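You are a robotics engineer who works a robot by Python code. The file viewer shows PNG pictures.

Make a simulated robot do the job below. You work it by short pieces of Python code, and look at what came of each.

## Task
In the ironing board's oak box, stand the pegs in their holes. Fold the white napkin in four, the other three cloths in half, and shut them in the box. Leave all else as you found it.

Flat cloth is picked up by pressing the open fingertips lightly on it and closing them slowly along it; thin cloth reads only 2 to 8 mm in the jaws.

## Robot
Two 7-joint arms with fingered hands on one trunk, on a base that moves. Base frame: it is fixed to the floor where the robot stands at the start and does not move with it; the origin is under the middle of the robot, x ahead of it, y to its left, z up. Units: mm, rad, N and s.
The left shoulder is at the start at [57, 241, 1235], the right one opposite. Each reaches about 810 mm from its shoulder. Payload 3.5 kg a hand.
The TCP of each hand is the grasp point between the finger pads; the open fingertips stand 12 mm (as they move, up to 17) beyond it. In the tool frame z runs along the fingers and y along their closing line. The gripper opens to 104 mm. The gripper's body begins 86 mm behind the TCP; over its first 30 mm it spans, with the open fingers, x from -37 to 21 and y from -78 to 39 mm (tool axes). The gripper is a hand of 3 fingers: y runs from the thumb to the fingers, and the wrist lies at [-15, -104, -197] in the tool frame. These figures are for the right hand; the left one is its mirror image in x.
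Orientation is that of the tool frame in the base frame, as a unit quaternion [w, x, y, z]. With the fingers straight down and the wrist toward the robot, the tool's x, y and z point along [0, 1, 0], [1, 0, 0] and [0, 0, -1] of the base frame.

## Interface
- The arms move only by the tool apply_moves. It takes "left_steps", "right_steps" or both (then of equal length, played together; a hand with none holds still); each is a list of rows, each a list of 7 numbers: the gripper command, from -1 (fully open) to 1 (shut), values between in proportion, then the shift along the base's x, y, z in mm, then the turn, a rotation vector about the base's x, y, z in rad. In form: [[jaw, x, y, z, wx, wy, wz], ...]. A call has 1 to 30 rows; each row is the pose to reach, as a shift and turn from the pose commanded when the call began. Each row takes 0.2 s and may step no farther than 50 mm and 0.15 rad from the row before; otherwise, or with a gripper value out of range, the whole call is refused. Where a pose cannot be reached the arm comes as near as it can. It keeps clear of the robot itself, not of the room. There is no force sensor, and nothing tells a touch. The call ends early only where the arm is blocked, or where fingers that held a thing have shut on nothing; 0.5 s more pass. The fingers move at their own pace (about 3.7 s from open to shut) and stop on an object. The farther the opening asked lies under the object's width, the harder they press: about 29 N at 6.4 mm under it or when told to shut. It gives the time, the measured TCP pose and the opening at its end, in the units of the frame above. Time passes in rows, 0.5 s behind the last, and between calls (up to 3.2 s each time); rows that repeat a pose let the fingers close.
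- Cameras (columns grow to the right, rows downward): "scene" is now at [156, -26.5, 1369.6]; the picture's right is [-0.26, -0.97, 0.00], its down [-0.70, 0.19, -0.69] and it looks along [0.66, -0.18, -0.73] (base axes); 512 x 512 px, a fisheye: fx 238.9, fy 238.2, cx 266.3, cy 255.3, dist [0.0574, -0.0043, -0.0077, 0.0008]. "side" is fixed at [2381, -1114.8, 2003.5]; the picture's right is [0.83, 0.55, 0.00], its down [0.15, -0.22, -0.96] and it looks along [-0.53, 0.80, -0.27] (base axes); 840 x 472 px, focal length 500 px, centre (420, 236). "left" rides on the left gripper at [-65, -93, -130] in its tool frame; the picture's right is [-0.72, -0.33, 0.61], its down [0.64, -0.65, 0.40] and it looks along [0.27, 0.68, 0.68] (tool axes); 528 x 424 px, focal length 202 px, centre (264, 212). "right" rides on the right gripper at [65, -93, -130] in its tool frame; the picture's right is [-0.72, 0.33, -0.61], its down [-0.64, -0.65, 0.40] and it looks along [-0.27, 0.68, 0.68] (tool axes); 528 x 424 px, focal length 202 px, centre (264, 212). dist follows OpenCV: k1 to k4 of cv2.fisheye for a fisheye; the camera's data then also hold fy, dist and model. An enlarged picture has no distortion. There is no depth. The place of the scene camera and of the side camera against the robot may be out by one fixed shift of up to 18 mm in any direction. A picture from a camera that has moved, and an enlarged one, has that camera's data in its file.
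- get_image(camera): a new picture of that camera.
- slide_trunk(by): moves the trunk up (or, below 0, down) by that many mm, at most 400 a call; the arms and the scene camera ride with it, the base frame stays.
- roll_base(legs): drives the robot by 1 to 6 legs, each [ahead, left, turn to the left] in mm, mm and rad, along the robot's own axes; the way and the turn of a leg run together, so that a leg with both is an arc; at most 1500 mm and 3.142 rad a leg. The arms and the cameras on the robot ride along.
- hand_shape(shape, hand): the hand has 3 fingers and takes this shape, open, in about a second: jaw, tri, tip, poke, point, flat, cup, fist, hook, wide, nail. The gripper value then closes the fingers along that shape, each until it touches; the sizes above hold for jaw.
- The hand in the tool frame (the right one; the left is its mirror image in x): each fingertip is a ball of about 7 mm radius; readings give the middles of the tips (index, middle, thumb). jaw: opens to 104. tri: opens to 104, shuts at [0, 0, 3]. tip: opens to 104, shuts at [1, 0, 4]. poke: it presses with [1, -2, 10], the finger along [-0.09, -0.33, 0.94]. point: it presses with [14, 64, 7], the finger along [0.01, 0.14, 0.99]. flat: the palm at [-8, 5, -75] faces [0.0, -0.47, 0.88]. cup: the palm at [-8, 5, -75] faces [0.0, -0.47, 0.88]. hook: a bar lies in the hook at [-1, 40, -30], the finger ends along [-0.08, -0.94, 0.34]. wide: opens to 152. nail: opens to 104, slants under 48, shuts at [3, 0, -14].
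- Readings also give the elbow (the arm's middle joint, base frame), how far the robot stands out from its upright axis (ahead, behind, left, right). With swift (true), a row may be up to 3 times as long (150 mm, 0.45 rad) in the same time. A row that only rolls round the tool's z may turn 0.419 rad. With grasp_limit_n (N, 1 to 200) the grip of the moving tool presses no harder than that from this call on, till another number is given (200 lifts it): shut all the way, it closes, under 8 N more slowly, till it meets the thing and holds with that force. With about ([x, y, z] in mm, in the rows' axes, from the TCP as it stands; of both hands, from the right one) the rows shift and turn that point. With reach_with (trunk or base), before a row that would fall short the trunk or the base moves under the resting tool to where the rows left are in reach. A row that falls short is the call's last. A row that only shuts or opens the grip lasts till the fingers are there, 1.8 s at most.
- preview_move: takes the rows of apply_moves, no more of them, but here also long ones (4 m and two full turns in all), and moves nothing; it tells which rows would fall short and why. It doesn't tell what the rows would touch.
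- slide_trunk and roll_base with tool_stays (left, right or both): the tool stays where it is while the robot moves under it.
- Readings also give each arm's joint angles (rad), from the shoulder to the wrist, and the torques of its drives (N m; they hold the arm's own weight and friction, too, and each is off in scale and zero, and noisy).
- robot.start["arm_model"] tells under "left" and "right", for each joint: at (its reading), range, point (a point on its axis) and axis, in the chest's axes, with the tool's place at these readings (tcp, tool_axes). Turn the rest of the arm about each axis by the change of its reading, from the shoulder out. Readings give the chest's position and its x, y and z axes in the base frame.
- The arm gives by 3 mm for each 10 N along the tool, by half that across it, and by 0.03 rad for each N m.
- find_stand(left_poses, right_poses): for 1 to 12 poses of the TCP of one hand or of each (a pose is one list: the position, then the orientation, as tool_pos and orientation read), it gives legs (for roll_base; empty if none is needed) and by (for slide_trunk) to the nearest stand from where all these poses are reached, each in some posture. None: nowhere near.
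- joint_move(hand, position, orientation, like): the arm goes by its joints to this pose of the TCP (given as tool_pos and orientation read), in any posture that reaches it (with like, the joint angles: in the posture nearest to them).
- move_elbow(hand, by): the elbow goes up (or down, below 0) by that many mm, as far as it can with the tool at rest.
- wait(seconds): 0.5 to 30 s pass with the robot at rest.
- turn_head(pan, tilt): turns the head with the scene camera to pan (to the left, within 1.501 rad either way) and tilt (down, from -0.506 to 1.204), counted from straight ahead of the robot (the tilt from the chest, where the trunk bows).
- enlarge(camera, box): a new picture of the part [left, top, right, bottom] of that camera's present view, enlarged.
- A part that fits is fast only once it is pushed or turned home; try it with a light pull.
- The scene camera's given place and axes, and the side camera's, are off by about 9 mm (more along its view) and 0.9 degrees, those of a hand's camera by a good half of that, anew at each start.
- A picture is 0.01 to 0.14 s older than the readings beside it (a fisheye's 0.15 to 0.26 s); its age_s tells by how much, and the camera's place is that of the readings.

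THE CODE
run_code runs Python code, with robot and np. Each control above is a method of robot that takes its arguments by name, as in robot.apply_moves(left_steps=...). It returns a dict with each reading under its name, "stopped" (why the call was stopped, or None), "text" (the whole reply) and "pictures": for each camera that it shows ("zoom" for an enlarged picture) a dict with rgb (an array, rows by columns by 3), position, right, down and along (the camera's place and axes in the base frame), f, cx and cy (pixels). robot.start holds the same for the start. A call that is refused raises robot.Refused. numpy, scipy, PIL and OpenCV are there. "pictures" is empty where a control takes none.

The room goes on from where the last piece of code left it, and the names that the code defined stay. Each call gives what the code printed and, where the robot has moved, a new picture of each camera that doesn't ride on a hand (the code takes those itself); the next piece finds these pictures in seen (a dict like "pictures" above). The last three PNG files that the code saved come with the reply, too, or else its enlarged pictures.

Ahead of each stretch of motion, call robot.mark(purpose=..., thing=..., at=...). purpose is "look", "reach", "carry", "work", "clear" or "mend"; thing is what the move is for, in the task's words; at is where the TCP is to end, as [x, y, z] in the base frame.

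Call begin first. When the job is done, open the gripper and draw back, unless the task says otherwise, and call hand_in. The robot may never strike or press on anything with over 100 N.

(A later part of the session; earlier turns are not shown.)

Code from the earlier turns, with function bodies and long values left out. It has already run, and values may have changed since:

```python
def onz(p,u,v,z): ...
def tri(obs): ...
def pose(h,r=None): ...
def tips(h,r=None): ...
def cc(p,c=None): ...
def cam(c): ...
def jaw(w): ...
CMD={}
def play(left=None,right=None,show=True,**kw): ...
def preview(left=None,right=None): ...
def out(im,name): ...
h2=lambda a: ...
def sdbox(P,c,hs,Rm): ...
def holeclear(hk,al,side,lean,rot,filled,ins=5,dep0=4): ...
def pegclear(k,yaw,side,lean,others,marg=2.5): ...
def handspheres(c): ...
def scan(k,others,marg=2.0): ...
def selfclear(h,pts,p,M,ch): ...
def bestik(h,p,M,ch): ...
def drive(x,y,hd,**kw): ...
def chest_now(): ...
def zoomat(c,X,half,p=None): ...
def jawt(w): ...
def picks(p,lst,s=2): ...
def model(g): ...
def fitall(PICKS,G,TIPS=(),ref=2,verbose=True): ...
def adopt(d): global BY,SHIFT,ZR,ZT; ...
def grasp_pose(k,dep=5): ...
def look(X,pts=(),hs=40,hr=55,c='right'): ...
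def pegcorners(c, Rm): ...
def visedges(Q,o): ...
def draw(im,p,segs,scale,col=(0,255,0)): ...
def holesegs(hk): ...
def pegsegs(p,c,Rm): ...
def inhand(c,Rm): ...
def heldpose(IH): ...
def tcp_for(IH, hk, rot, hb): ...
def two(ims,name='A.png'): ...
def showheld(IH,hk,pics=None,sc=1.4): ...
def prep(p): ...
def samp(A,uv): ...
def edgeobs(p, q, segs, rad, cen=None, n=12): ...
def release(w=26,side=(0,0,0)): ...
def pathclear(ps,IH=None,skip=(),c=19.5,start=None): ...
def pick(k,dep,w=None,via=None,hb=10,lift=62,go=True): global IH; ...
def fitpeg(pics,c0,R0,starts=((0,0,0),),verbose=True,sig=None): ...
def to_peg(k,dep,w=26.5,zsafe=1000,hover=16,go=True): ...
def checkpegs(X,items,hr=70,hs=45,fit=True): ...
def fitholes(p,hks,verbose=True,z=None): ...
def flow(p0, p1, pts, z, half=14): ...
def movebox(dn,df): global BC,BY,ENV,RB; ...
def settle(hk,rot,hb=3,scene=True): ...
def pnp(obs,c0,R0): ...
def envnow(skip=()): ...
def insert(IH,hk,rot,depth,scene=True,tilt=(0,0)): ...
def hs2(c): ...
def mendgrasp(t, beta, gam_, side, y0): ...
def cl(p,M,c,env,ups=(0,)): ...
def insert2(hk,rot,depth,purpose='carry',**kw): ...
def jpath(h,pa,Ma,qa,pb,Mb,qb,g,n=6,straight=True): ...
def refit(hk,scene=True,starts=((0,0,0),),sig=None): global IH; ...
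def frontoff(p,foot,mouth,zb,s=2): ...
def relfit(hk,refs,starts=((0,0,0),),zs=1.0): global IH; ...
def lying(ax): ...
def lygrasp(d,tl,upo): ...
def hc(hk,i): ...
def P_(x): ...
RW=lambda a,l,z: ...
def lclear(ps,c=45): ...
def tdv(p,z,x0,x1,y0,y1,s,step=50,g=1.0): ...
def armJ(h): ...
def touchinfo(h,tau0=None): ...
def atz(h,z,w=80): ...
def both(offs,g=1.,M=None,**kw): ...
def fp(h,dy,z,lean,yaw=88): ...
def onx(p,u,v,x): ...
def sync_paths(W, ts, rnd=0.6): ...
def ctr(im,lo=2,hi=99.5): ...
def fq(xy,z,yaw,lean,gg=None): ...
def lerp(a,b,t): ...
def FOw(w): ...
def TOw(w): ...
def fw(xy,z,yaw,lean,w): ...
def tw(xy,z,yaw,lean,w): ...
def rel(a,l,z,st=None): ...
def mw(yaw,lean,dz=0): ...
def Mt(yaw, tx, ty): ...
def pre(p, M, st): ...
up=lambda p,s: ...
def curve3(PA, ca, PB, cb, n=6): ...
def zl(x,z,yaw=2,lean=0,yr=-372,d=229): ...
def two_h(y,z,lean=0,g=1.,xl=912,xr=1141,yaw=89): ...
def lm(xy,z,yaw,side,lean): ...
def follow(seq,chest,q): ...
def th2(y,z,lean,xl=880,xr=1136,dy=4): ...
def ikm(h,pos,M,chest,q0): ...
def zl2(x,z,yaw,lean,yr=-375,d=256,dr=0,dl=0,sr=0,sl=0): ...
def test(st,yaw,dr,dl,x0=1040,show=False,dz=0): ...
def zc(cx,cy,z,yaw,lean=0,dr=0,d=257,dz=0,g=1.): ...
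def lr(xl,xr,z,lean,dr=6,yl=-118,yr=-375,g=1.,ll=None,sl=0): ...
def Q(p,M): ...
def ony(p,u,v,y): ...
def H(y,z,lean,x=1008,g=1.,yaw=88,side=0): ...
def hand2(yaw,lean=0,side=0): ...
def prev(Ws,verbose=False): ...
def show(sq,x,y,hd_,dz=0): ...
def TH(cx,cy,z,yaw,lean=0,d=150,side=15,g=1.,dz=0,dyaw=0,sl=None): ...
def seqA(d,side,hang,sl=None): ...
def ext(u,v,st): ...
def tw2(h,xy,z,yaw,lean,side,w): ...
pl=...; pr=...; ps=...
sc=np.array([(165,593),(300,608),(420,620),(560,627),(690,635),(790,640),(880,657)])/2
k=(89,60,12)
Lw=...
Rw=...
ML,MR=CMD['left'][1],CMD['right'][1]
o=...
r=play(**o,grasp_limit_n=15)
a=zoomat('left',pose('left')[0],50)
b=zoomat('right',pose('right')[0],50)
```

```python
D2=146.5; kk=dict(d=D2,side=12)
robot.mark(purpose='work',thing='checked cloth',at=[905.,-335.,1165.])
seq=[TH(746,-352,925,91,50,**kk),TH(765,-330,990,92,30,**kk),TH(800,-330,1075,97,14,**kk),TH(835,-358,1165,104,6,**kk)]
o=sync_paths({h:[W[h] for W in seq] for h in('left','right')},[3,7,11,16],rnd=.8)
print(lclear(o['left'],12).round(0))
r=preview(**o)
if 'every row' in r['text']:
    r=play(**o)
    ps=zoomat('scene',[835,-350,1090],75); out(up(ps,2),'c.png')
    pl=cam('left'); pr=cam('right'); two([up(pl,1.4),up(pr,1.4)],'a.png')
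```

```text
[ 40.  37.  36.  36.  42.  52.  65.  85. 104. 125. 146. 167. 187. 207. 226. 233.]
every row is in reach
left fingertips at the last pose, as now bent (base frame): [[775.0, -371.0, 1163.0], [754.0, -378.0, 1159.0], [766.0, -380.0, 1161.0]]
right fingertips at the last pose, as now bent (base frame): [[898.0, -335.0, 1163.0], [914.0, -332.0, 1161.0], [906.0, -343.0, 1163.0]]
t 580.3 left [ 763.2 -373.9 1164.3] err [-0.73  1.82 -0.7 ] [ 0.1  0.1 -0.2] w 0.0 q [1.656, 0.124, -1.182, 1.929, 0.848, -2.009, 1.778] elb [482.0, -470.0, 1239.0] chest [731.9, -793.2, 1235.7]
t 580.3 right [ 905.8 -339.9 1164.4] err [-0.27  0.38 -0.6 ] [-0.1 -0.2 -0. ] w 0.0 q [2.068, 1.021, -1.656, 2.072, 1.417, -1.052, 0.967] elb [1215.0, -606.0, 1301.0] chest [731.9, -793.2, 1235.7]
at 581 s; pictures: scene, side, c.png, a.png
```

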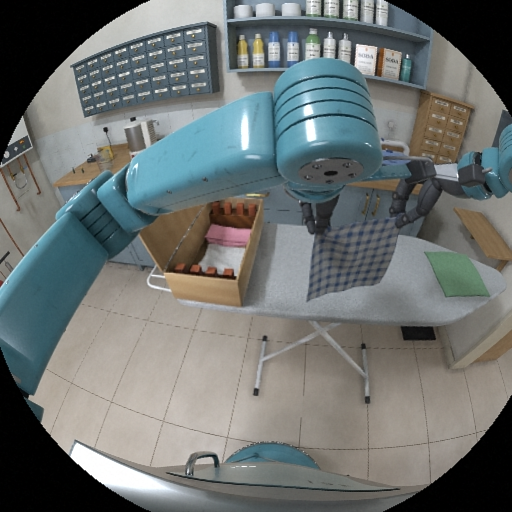

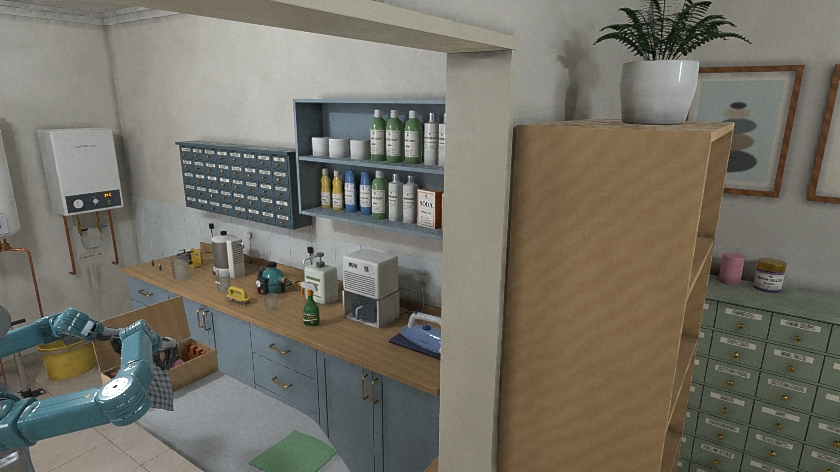

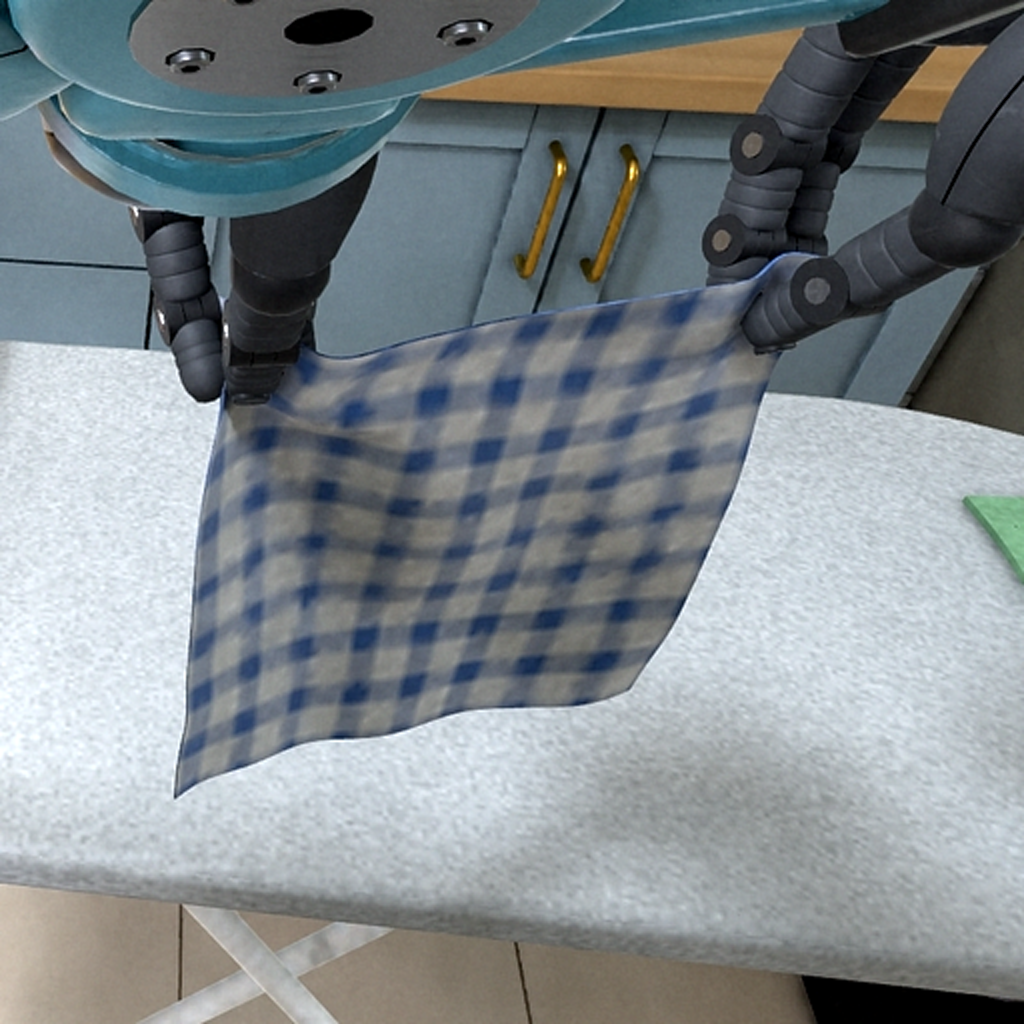

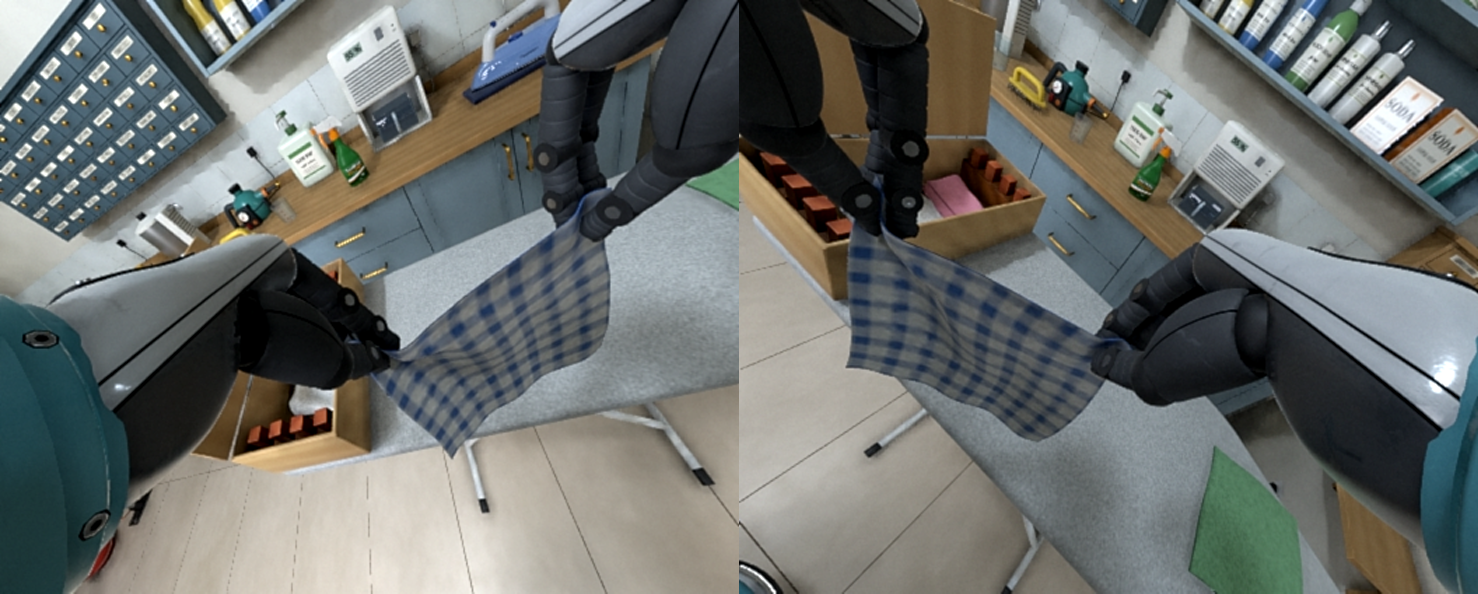

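```python
print(tri([(cc(ps),87,398.5),(cc(pl),452/1.4,457/1.4),(cc(pr),107/1.4,367/1.4)]),tri([(cc(ps),315,345),(cc(pl),597/1.4,350/1.4),(cc(pr),298/1.4,442/1.4)]))
def seqB(d,side,hang,sl=None,zs=900): 
    k=dict(d=d,side=side,sl=sl)
    return [TH(600,-165,1000+hang,168,6,**k),TH(572,-150,995+hang,178,6,**k),TH(570,-150,zs+10+hang,178,6,**k),TH(520,-148,zs+hang-35,178,14,**k),TH(470,-147,zs+88,178,22,**k),TH(510,-148,zs+66,178,18,**k),TH(540,-149,zs+26,178,10,**k)]
sq=seqB(D2,12,162,12)
for W in sq: print(lclear([W['left']],10).round(0),pathclear([W['right']],c=10,start=W['right'])[0].round(0))
show(sq,885,-605,136); print(); show(sq,860,-620,133)
```

```text
(array([ 759.95, -400.16, 1005.14]), array([1.45, 1.31, 1.08])) (array([ 917.97, -339.89, 1003.93]), array([1.66, 2.41, 1.06]))
clear hand [174.] min 173.8
[147.] 174.0
clear hand [134.] min 133.6
[134.] 134.0
clear hand [90.] min 89.6
[90.] 90.0
clear hand [65.] min 65.0
[65.] 65.0
clear hand [15.] min 14.5
[14.] 15.0
clear hand [44.] min 44.2
[47.] 44.0
clear hand [14.] min 13.9
[14.] 14.0
 l [ 2.27 -0.05 -1.8   1.66  1.43 -1.58  2.27] e0 [ 526. -533. 1398.] r [ 1.48  0.82 -0.93  1.67  1.49 -1.3   0.28] e0 [ 993.  -91. 1208.]
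 l [ 2.28 -0.14 -1.88  1.49  1.51 -1.61  2.32] e0 [ 547. -516. 1395.] r [ 1.57  0.67 -1.04  1.34  1.64 -1.27 -0.05] e0 [ 947.  -96. 1224.]
 l [ 2.06 -0.15 -1.91  1.55  1.32 -1.62  2.46] e0 [ 528. -495. 1337.] r [ 1.41  0.7  -1.07  1.39  1.59 -1.12 -0.1 ] e0 [ 960.  -98. 1183.]
 l [ 1.93 -0.13 -2.01  1.53  1.1  -1.63  2.47] e0 [ 514. -491. 1299.] r [ 1.29  0.6  -1.05  1.26  1.58 -0.91 -0.25] e0 [ 935. -111. 1150.]
 l [ 1.8  -0.11 -2.1   1.46  0.88 -1.65  2.46] e0 [ 503. -491. 1257.] r [ 1.22  0.45 -1.02  1.04  1.67 -0.73 -0.52] e0 [ 900. -133. 1123.]
 l [ 1.75 -0.15 -2.06  1.46  0.9  -1.67  2.5 ] e0 [ 515. -482. 1242.] r [ 1.17  0.56 -1.06  1.18  1.64 -0.75 -0.43] e0 [ 934. -123. 1117.]
 l [ 1.61 -0.14 -1.98  1.43  0.86 -1.65  2.49] e0 [ 513. -485. 1205.] r [ 1.16  0.59 -1.12  1.18  1.6  -0.81 -0.37] e0 [ 942. -122. 1115.]

 l [ 2.3  -0.09 -1.82  1.63  1.48 -1.59  2.31] e0 [ 517. -525. 1402.] r [ 1.46  0.79 -0.89  1.62  1.5  -1.33  0.2 ] e0 [ 987. -113. 1203.]
 l [ 2.3  -0.18 -1.89  1.45  1.56 -1.63  2.36] e0 [ 539. -510. 1397.] r [ 1.56  0.64 -1.01  1.28  1.65 -1.31 -0.13] e0 [ 939. -117. 1222.]
 l [ 2.08 -0.19 -1.93  1.52  1.37 -1.63  2.5 ] e0 [ 520. -487. 1340.] r [ 1.4   0.67 -1.04  1.34  1.61 -1.16 -0.18] e0 [ 952. -119. 1180.]
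 l [ 1.95 -0.17 -2.03  1.51  1.16 -1.65  2.51] e0 [ 505. -482. 1302.] r [ 1.29  0.56 -1.02  1.21  1.61 -0.96 -0.34] e0 [ 927. -133. 1147.]
 l [ 1.82 -0.14 -2.12  1.45  0.94 -1.67  2.51] e0 [ 493. -482. 1261.] r [ 1.22  0.42 -0.99  0.98  1.71 -0.79 -0.61] e0 [ 890. -153. 1123.]
 l [ 1.76 -0.19 -2.08  1.43  0.96 -1.69  2.55] e0 [ 506. -473. 1245.] r [ 1.17  0.53 -1.03  1.13  1.68 -0.8  -0.52] e0 [ 925. -145. 1116.]
 l [ 1.63 -0.18 -2.    1.4   0.91 -1.66  2.54] e0 [ 503. -475. 1209.] r [ 1.16  0.56 -1.09  1.13  1.63 -0.86 -0.47] e0 [ 933. -144. 1114.]
at 581 s; pictures: none, as the robot has not moved
```

```python
robot.mark(purpose='carry',thing='checked cloth',at=[677.,-155.,1164.])
r=drive(900,-612,np.radians(134))
ps=zoomat('scene',[560,-160,950],70); out(up(ps,2),'c.png')
pl=cam('left'); pr=cam('right'); two([up(pl,1.4),up(pr,1.4)],'a.png')
```

```text
t 583.9 stopped None base [903.4, -619.8, 2.321]
  left [607.6, -263.9, 1164.4] [0.066, -0.47, 0.875, 0.096] w 0.0 q [1.656, 0.126, -1.182, 1.93, 0.846, -2.009, 1.778] elb [468.0, -527.0, 1239.0]
  right [687.3, -140.7, 1164.2] [-0.115, -0.481, 0.869, -0.004] w 0.0 q [2.068, 1.019, -1.656, 2.07, 1.415, -1.051, 0.97] elb [1095.0, -122.0, 1301.0]
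at 585 s; pictures: scene, side, c.png, a.png
```

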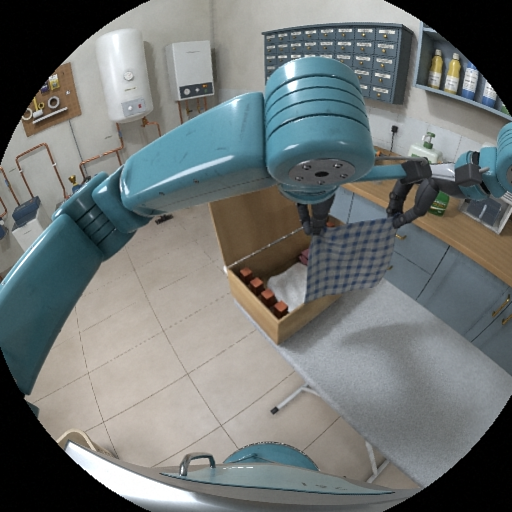

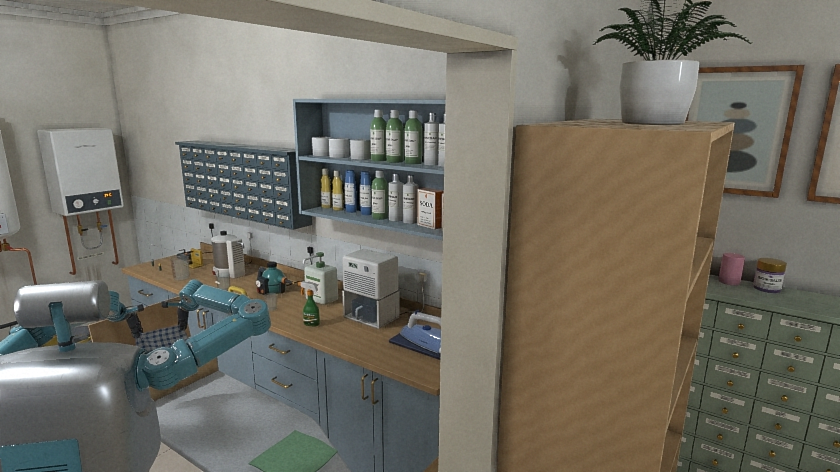

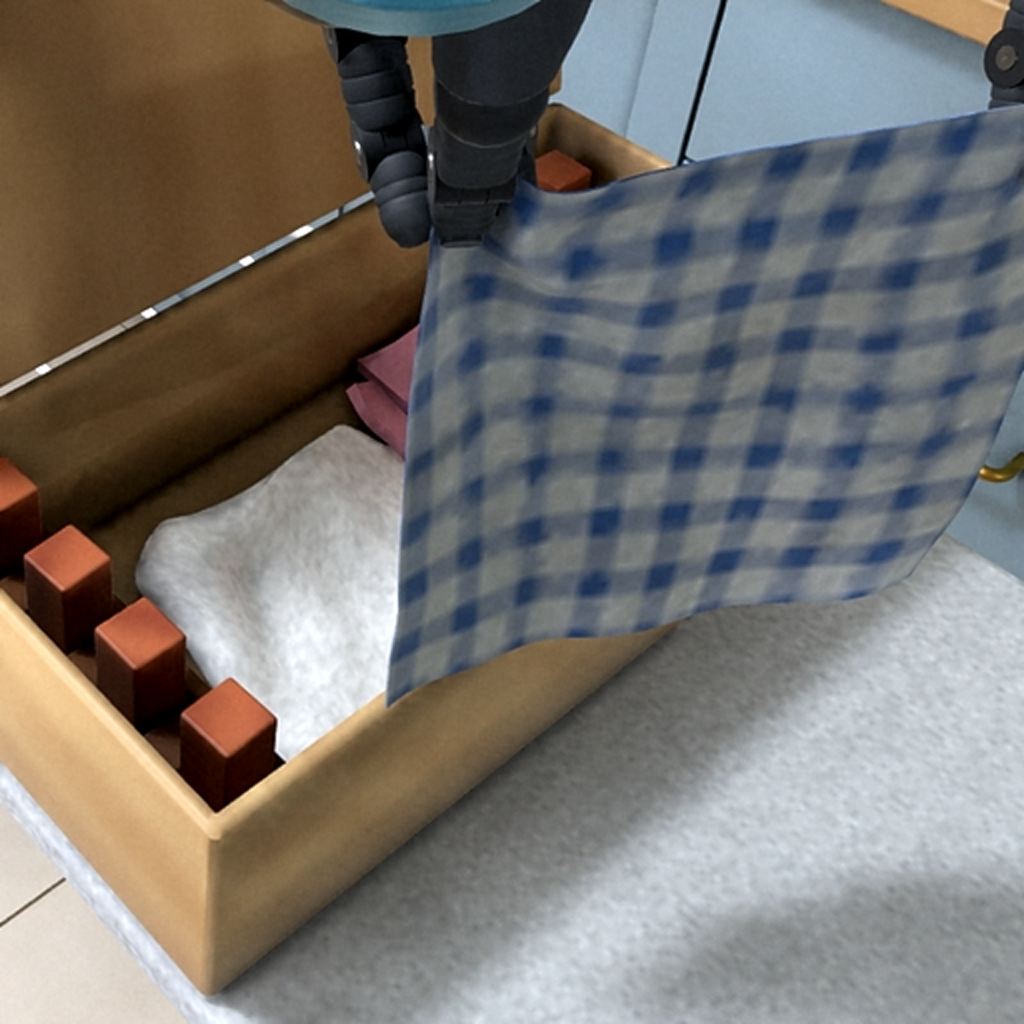

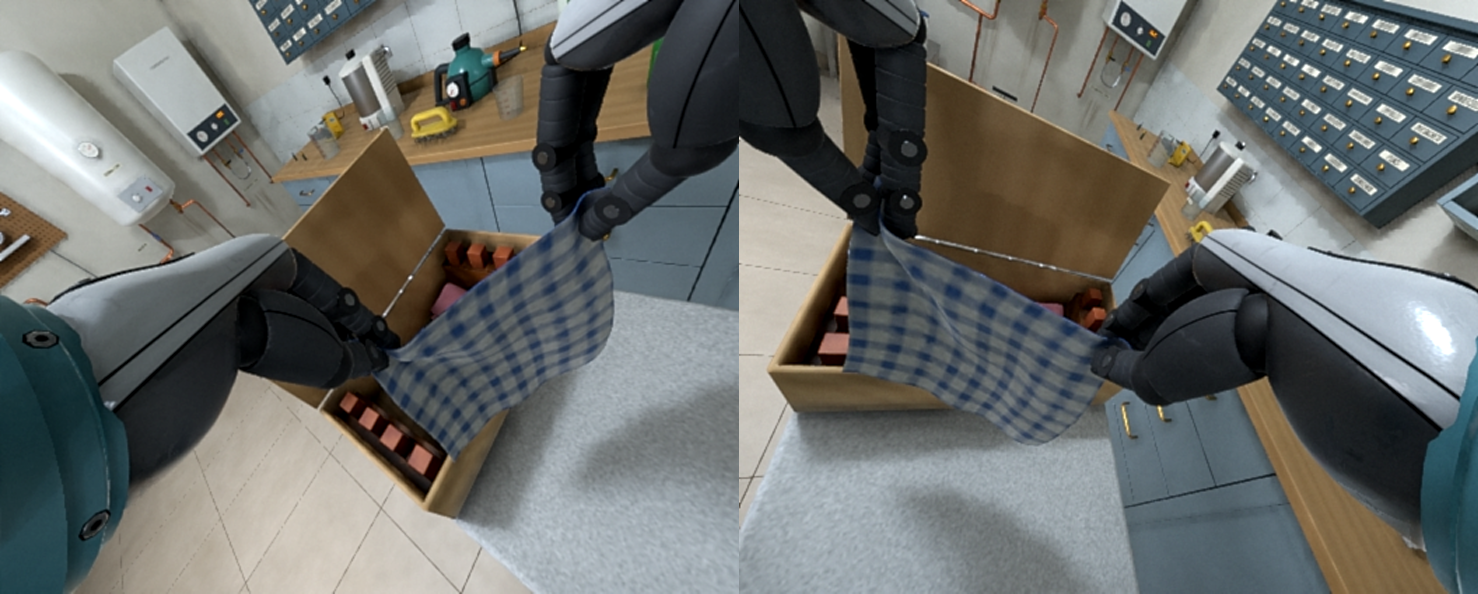

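```python
print(onz(cc(ps),106.5,415,977).round(0),onz(cc(ps),276,52,977).round(0))
robot.mark(purpose='work',thing='checked cloth',at=[471.,-75.,988.])
seq=[TH(612,-178,1162,162,6,**kk),TH(578,-152,1145,176,6,**kk),TH(570,-148,1100,178,6,**kk),TH(566,-148,1063,178,8,**kk),TH(546,-147.5,1047,178,11,**kk),TH(510,-146.5,1019,178,16,**kk),TH(470,-145,990,178,22,**kk)]
o=sync_paths({h:[W[h] for W in seq] for h in('left','right')},[3,6.5,9,11.5,14,17.5,22],rnd=.6)
print(lclear(o['left'],10).round(0)); pathclear(o['right'],c=10)
r=preview(**o)
if 'every row' in r['text']:
    r=play(**o)
    ps=zoomat('scene',[530,-160,920],45); out(up(ps,2),'c.png')
    pl=cam('left'); pr=cam('right'); out(up(pl,2),'a.png'); out(up(pr,2),'b.png')
```

```text
[ 612. -337.  977.] [440.  33. 977.]
[166. 160. 154. 148. 143. 138. 133. 128. 119. 104.  90.  82.  80.  80.  78.  67.  56.  46.  36.  27.  18.  15.]
clear hand [185. 180. 177. 172. 166. 156. 141. 131. 119. 104.  90.  82.  80.  80.  78.  67.  56.  46.  36.  27.  18.  15.] min 14.8
every row is in reach
left fingertips at the last pose, as now bent (base frame): [[468.0, -206.0, 989.0], [466.0, -229.0, 985.0], [470.0, -218.0, 988.0]]
right fingertips at the last pose, as now bent (base frame): [[465.0, -79.0, 990.0], [468.0, -62.0, 987.0], [476.0, -73.0, 988.0]]
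t 590.3 left [ 468.6 -218.9  990.1] err [ 1.16 -0.69  0.1 ] [0. 0. 0.] w 0.0 q [1.679, 0.005, -1.939, 1.436, 0.709, -1.738, 2.337] elb [496.0, -503.0, 1225.0] chest [872.7, -590.1, 1236.2]
t 590.3 right [472.7 -71.9 990.1] err [ 0.14 -0.11  0.1 ] [ 0.2 -0.1 -0.1] w 0.0 q [1.393, 0.304, -1.306, 0.733, 2.073, -0.691, -0.771] elb [885.0, -158.0, 1159.0] chest [872.7, -590.1, 1236.2]
at 590 s; pictures: scene, side, c.png, a.png, b.png
```

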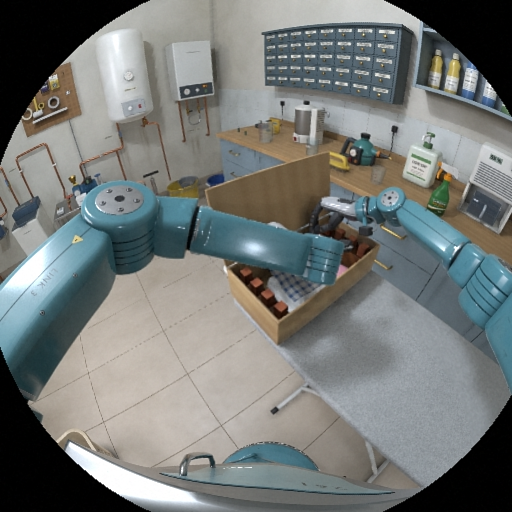

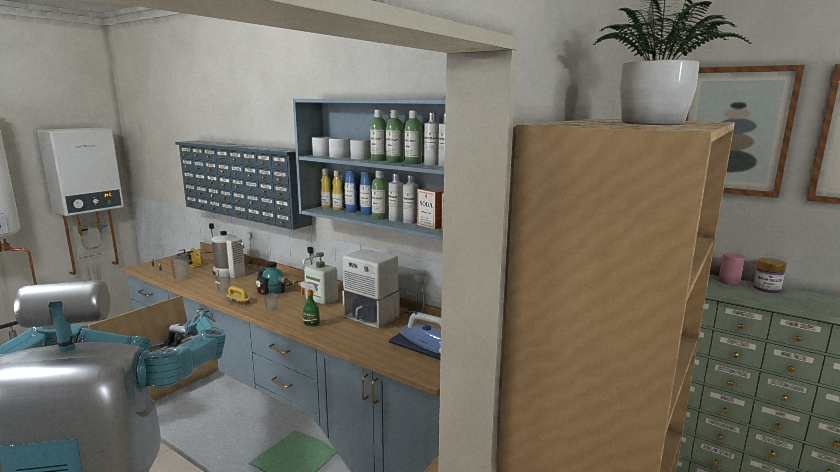

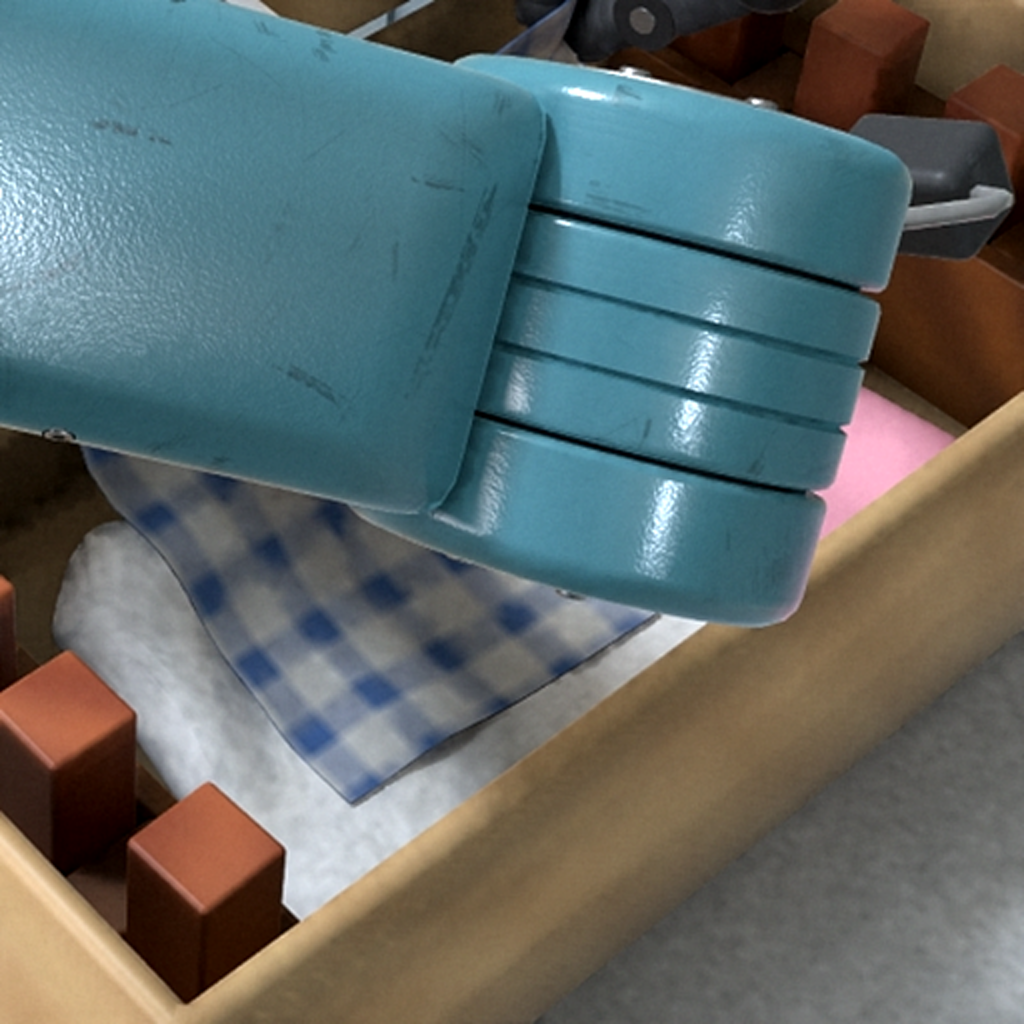

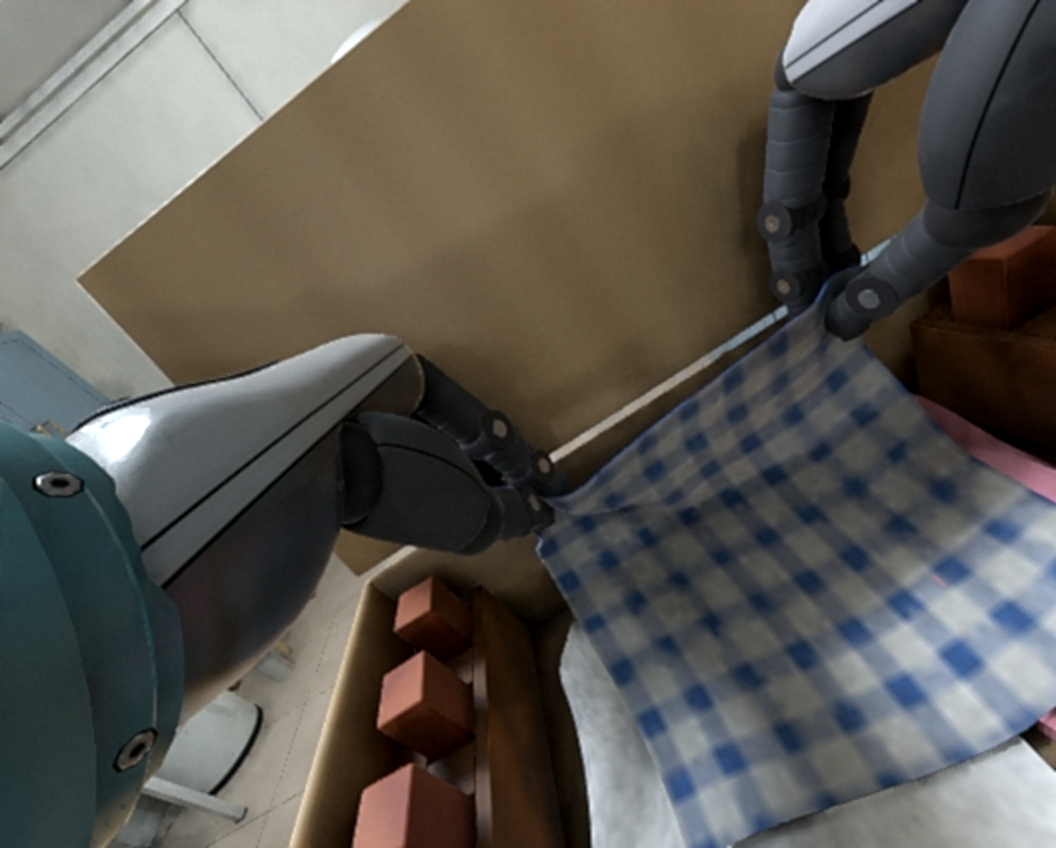

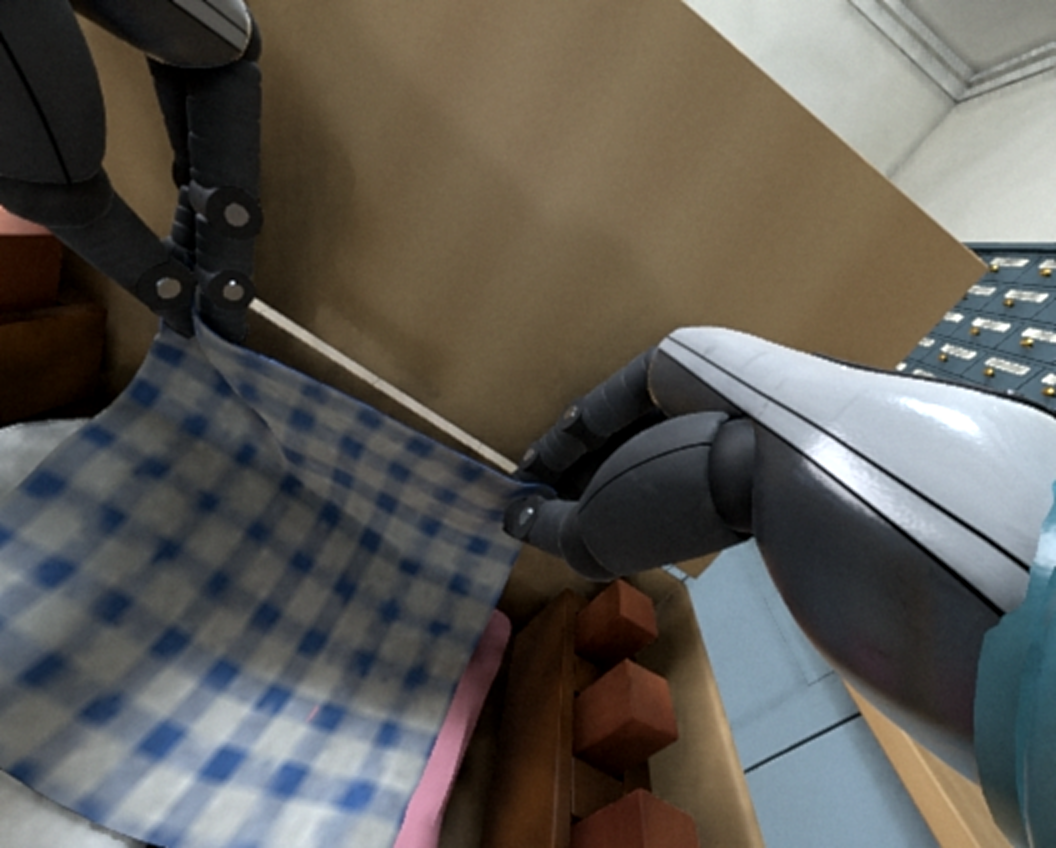

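```python
print(curve3(cc(ps),np.array([(400,768),(470,728),(550,685),(650,621)])/2,cc(pl),np.array([(735,845),(800,817),(900,785),(1020,737),(1056,705)])/2))
for u,v in[(352,800),(430,750),(550,685),(655,618)]: print(onz(cc(ps),u/2,v/2,897).round(0))
for u,v in[(735,845),(900,785),(1020,737),(1056,705)]: print('l',onz(cc(pl),u/2,v/2,897).round(0))
for u,v in[(0,770),(90,818),(160,845),(395,845),(440,730)]: print('r',onz(cc(pr),u/2,v/2,898).round(0))
a=zoomat('left',pose('left')[0],30); b=zoomat('right',pose('right')[0],30); two([up(a,1.4),up(b,1.4)],'a.png')
for x in (540,548,556):
    for z in (915,925,935):
        print(x,z,[ (lean,pathclear.__call__ and min((sdbox(handspheres(c_)[:,:3]@TH(x,-148,z,178,lean,**kk)['right'][1].T+TH(x,-148,z,178,lean,**kk)['right'][0],*e)-handspheres(c_)[:,3]).min() for e in envnow()).round(0)) for lean in(0,10) for c_ in(9,17)])
```

```text
[[ 557.7 -216.   891.6    0. ]
 [ 557.4 -191.2  884.9    0.1]
 [ 560.  -165.5  882.3    0.1]
 [ 562.4 -130.9  881.     0.1]]
[ 559. -234.  897.]
[ 561. -210.  897.]
[ 567. -176.  897.]
[ 570. -141.  897.]
l [ 559. -217.  897.]
l [ 564. -162.  897.]
l [ 567. -126.  897.]
l [ 565. -112.  897.]
r [ 564. -168.  898.]
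r [ 567. -142.  898.]
r [ 567. -122.  898.]
r [549. -57. 898.]
r [512. -52. 898.]
540 915 [(0, np.float64(24.0)), (0, np.float64(21.0)), (10, np.float64(10.0)), (10, np.float64(8.0))]
540 925 [(0, np.float64(28.0)), (0, np.float64(22.0)), (10, np.float64(14.0)), (10, np.float64(11.0))]
540 935 [(0, np.float64(30.0)), (0, np.float64(24.0)), (10, np.float64(19.0)), (10, np.float64(14.0))]
548 915 [(0, np.float64(16.0)), (0, np.float64(14.0)), (10, np.float64(3.0)), (10, np.float64(0.0))]
548 925 [(0, np.float64(20.0)), (0, np.float64(15.0)), (10, np.float64(7.0)), (10, np.float64(4.0))]
548 935 [(0, np.float64(23.0)), (0, np.float64(16.0)), (10, np.float64(12.0)), (10, np.float64(6.0))]
556 915 [(0, np.float64(9.0)), (0, np.float64(6.0)), (10, np.float64(-5.0)), (10, np.float64(-8.0))]
556 925 [(0, np.float64(12.0)), (0, np.float64(7.0)), (10, np.float64(1.0)), (10, np.float64(-4.0))]
556 935 [(0, np.float64(16.0)), (0, np.float64(8.0)), (10, np.float64(5.0)), (10, np.float64(-0.0))]
at 590 s; pictures: a.png
```

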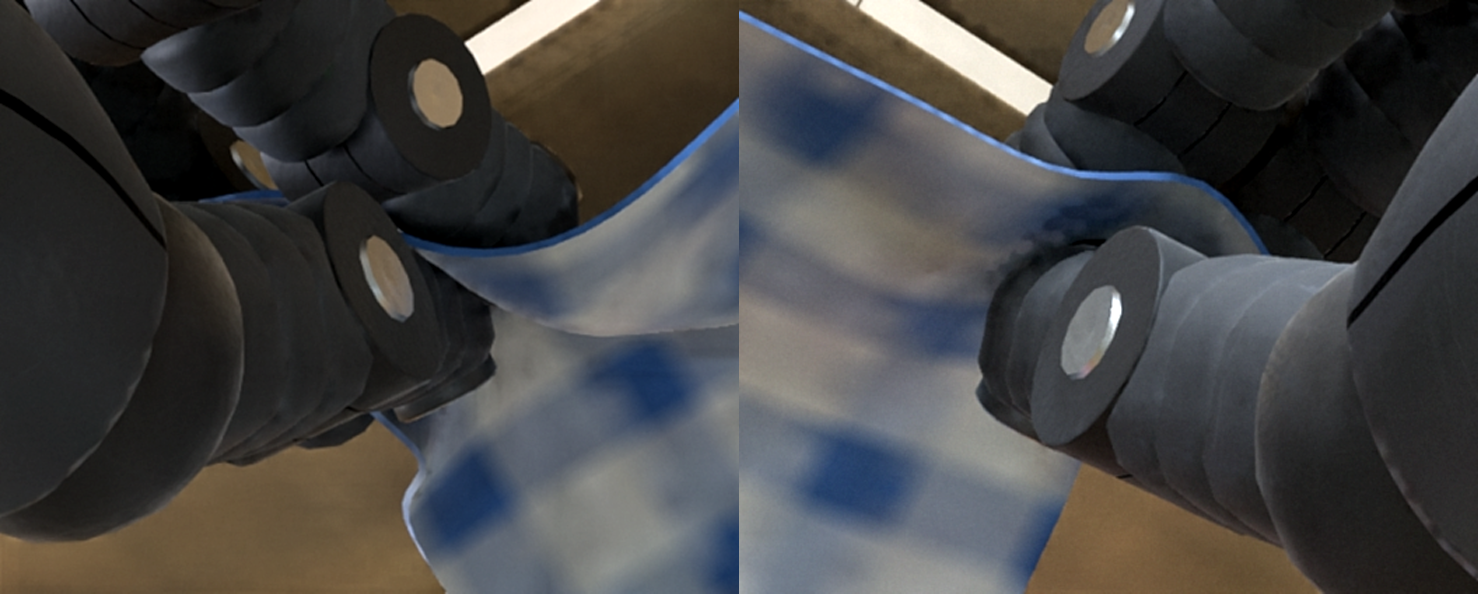

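```python
robot.mark(purpose='work',thing='checked cloth',at=[543.,-74.,918.])
seq=[TH(495,-145.5,976,178,22,**kk),TH(523,-146,950,178,17,**kk),TH(540,-146.5,918,178,9,**kk)]
o=sync_paths({h:[W[h] for W in seq] for h in('left','right')},[3.5,7,11],rnd=.7)
print(lclear(o['left'],10).round(0)); pathclear(o['right'],c=10)
r=preview(**o)
if 'every row' in r['text']:
    r=play(**o)
    ps=zoomat('scene',[530,-160,920],45); out(up(ps,2),'c.png')
    pl=cam('left'); pr=cam('right'); out(up(pl,2),'a.png'); out(up(pr,2),'b.png')
```

```text
[17. 24. 31. 38. 45. 40. 31. 24. 18. 14. 12.]
clear hand [17. 24. 31. 38. 42. 39. 31. 24. 18. 14. 12.] min 12.2
every row is in reach
left fingertips at the last pose, as now bent (base frame): [[538.0, -208.0, 917.0], [536.0, -230.0, 913.0], [539.0, -220.0, 916.0]]
right fingertips at the last pose, as now bent (base frame): [[536.0, -80.0, 917.0], [539.0, -63.0, 914.0], [546.0, -74.0, 917.0]]
t 593.0 left [ 538.1 -220.3  917.3] err [ 0.66 -0.59 -0.7 ] [-0.  -0.1  0. ] w 0.0 q [1.414, -0.026, -1.742, 1.395, 0.6, -1.749, 2.314] elb [512.0, -504.1, 1151.0] chest [872.7, -589.8, 1235.7]
t 593.0 right [542.8 -73.8 917.8] err [ 0.24 -0.51 -0.2 ] [ 0.1 -0.1  0.1] w 0.0 q [1.36, 0.442, -1.456, 0.906, 1.967, -0.726, -0.586] elb [924.0, -142.0, 1148.0] chest [872.7, -589.8, 1235.7]
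at 594 s; pictures: scene, side, c.png, a.png, b.png
```

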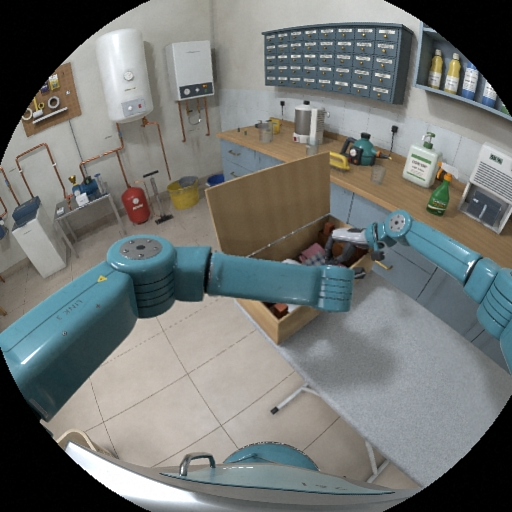

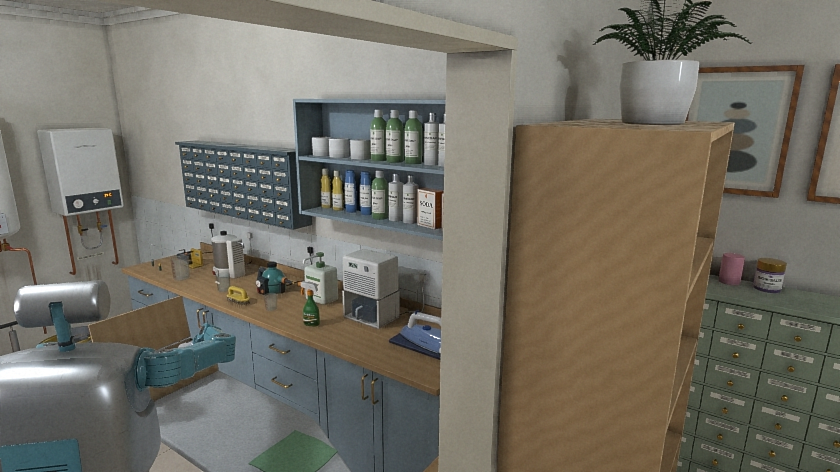

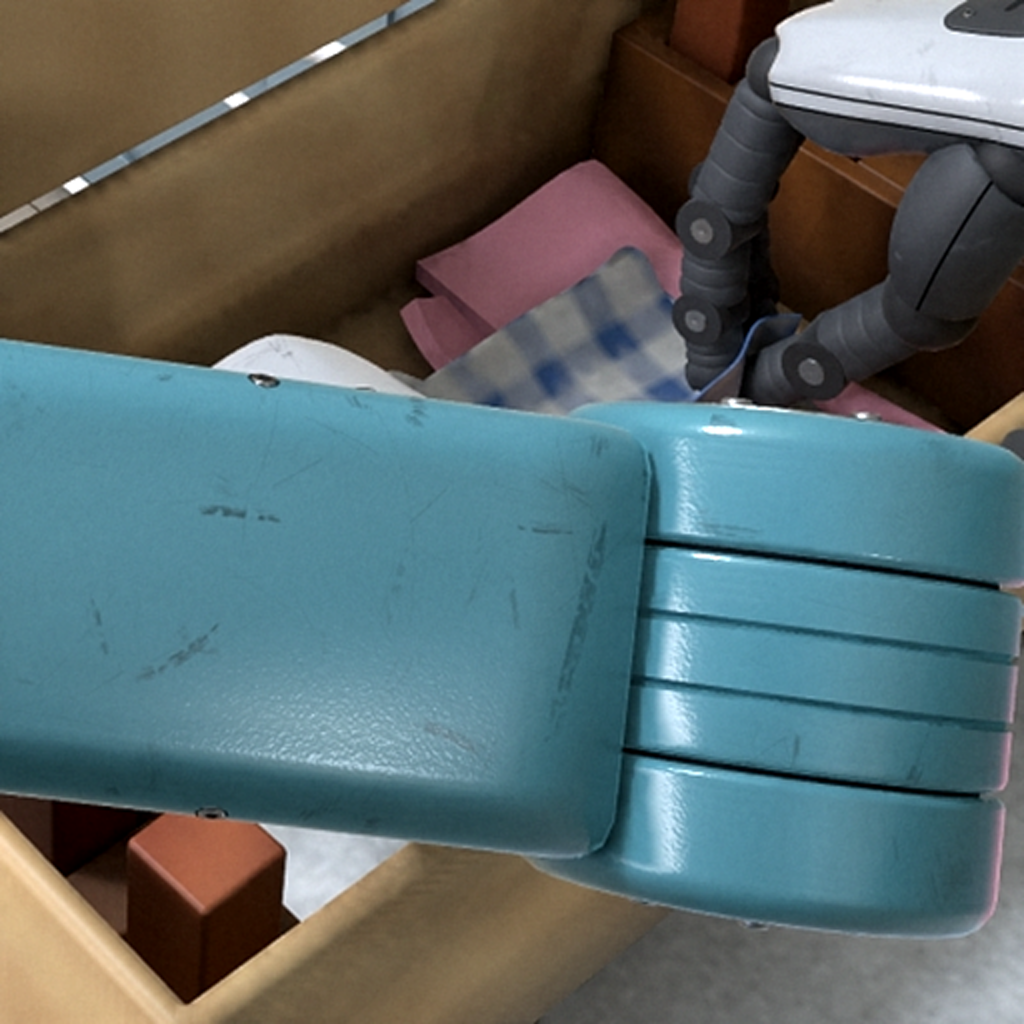

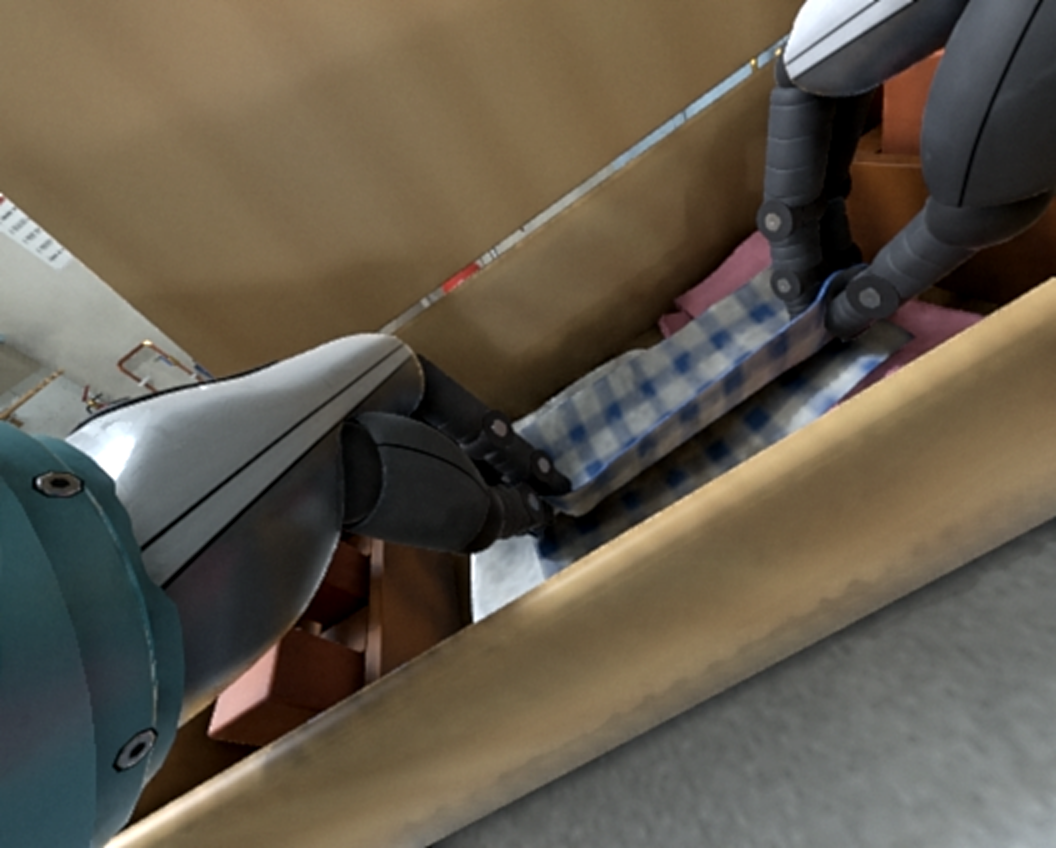

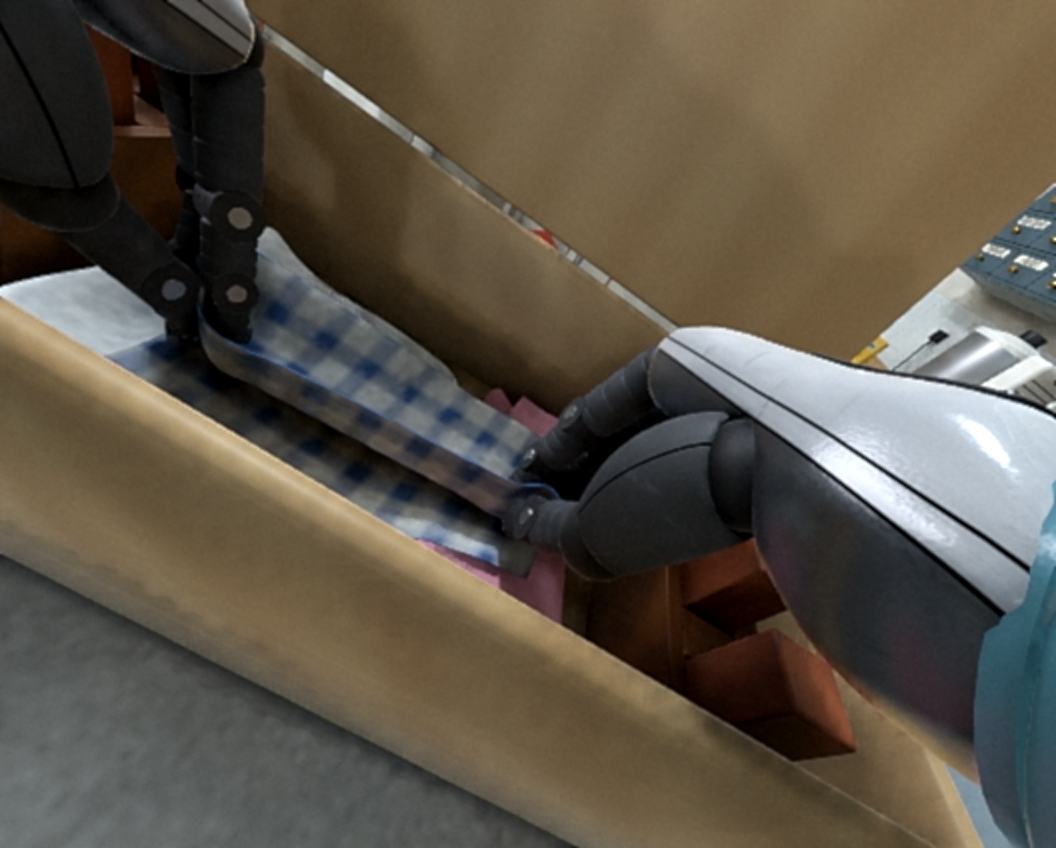

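```python
print('far bottom corner',tri([(cc(pl),458,168.5),(cc(pr),263.5,288.5)]))
print('fold far',onz(cc(ps),314,123.5,912),'fold near',onz(cc(pr),134,113,920))
print(curve3(cc(pl),np.array([(600,487),(680,425),(740,372),(790,325)])/2,cc(pr),np.array([(200,310),(240,348),(300,382),(360,414),(440,458),(510,488)])/2))
```

```text
far bottom corner (array([563.73, -63.11, 907.67]), array([0.19, 0.19]))
fold far [488.29 -57.88 912.  ] fold near [ 473.24 -242.73  920.  ]
[[ 556.8 -189.8  928.     2.5]
 [ 596.1 -165.8  976.9    0. ]
 [ 510.1  -98.9  884.7    0.1]
 [ 528.   -82.2  910.     3.1]]
at 594 s; pictures: none, as the robot has not moved
```

```python
robot.mark(purpose='clear',thing='checked cloth',at=[640.,-60.,1070.])
seq=[TH(540,-146.5,919,178,8,g=jaw(14),**kk),TH(542,-146.5,921,178,5,g=jaw(22),**kk),TH(550,-147,940,178,0,g=jaw(24),**kk),TH(556,-147,1000,178,0,g=jaw(26),**kk),
     TH(590,-158,1060,172,0,g=jaw(28),d=170,side=10),TH(650,-175,1075,160,0,g=jaw(28),d=220,side=6)]
o=sync_paths({h:[W[h] for W in seq] for h in('left','right')},[3,5,8,11,14,17],rnd=.4)
print(lclear(o['left'],19).round(0)); pathclear(o['right'],c=19)
r=preview(**o)
if 'every row' in r['text']:
    r=play(**o)
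    ps=zoomat('scene',[530,-160,920],45); out(up(ps,2),'c.png')
    pl=zoomat('left',[525,-150,905],100); pr=zoomat('right',[525,-150,905],100); out(up(pl,2),'a.png'); out(up(pr,2),'b.png')
```

```text
[ 9. 10. 11. 12. 13. 13. 13. 13. 19. 27. 36. 46. 63. 75. 81. 87. 89.]
clear hand [ 9. 10. 11. 12. 13. 13. 13. 13. 18. 27. 34. 43. 61. 76. 81. 93. 98.] min 9.3
every row is in reach
left fingertips at the last pose, as now bent (base frame): [[617.0, -267.0, 1072.0], [609.0, -289.0, 1070.0], [614.0, -279.0, 1073.0]]
right fingertips at the last pose, as now bent (base frame): [[679.0, -76.0, 1072.0], [688.0, -61.0, 1071.0], [691.0, -73.0, 1074.0]]
t 598.1 left [ 613.3 -278.9 1075.2] err [ 0.92 -0.53  0.2 ] [ 0.4  0.1 -0.1] w 26.5 q [1.927, 0.089, -1.677, 1.864, 1.211, -1.742, 2.241] elb [483.0, -524.0, 1304.0] chest [872.5, -589.9, 1234.7]
t 598.1 right [ 688.1  -72.  1075.2] err [ 0.48 -0.37  0.2 ] [-0.   0.3  0.2] w 24.4 q [1.887, 0.979, -1.731, 1.768, 1.559, -0.918, 0.391] elb [1076.0, -113.0, 1268.0] chest [872.5, -589.9, 1234.7]
at 598 s; pictures: scene, side, c.png, a.png, b.png
```

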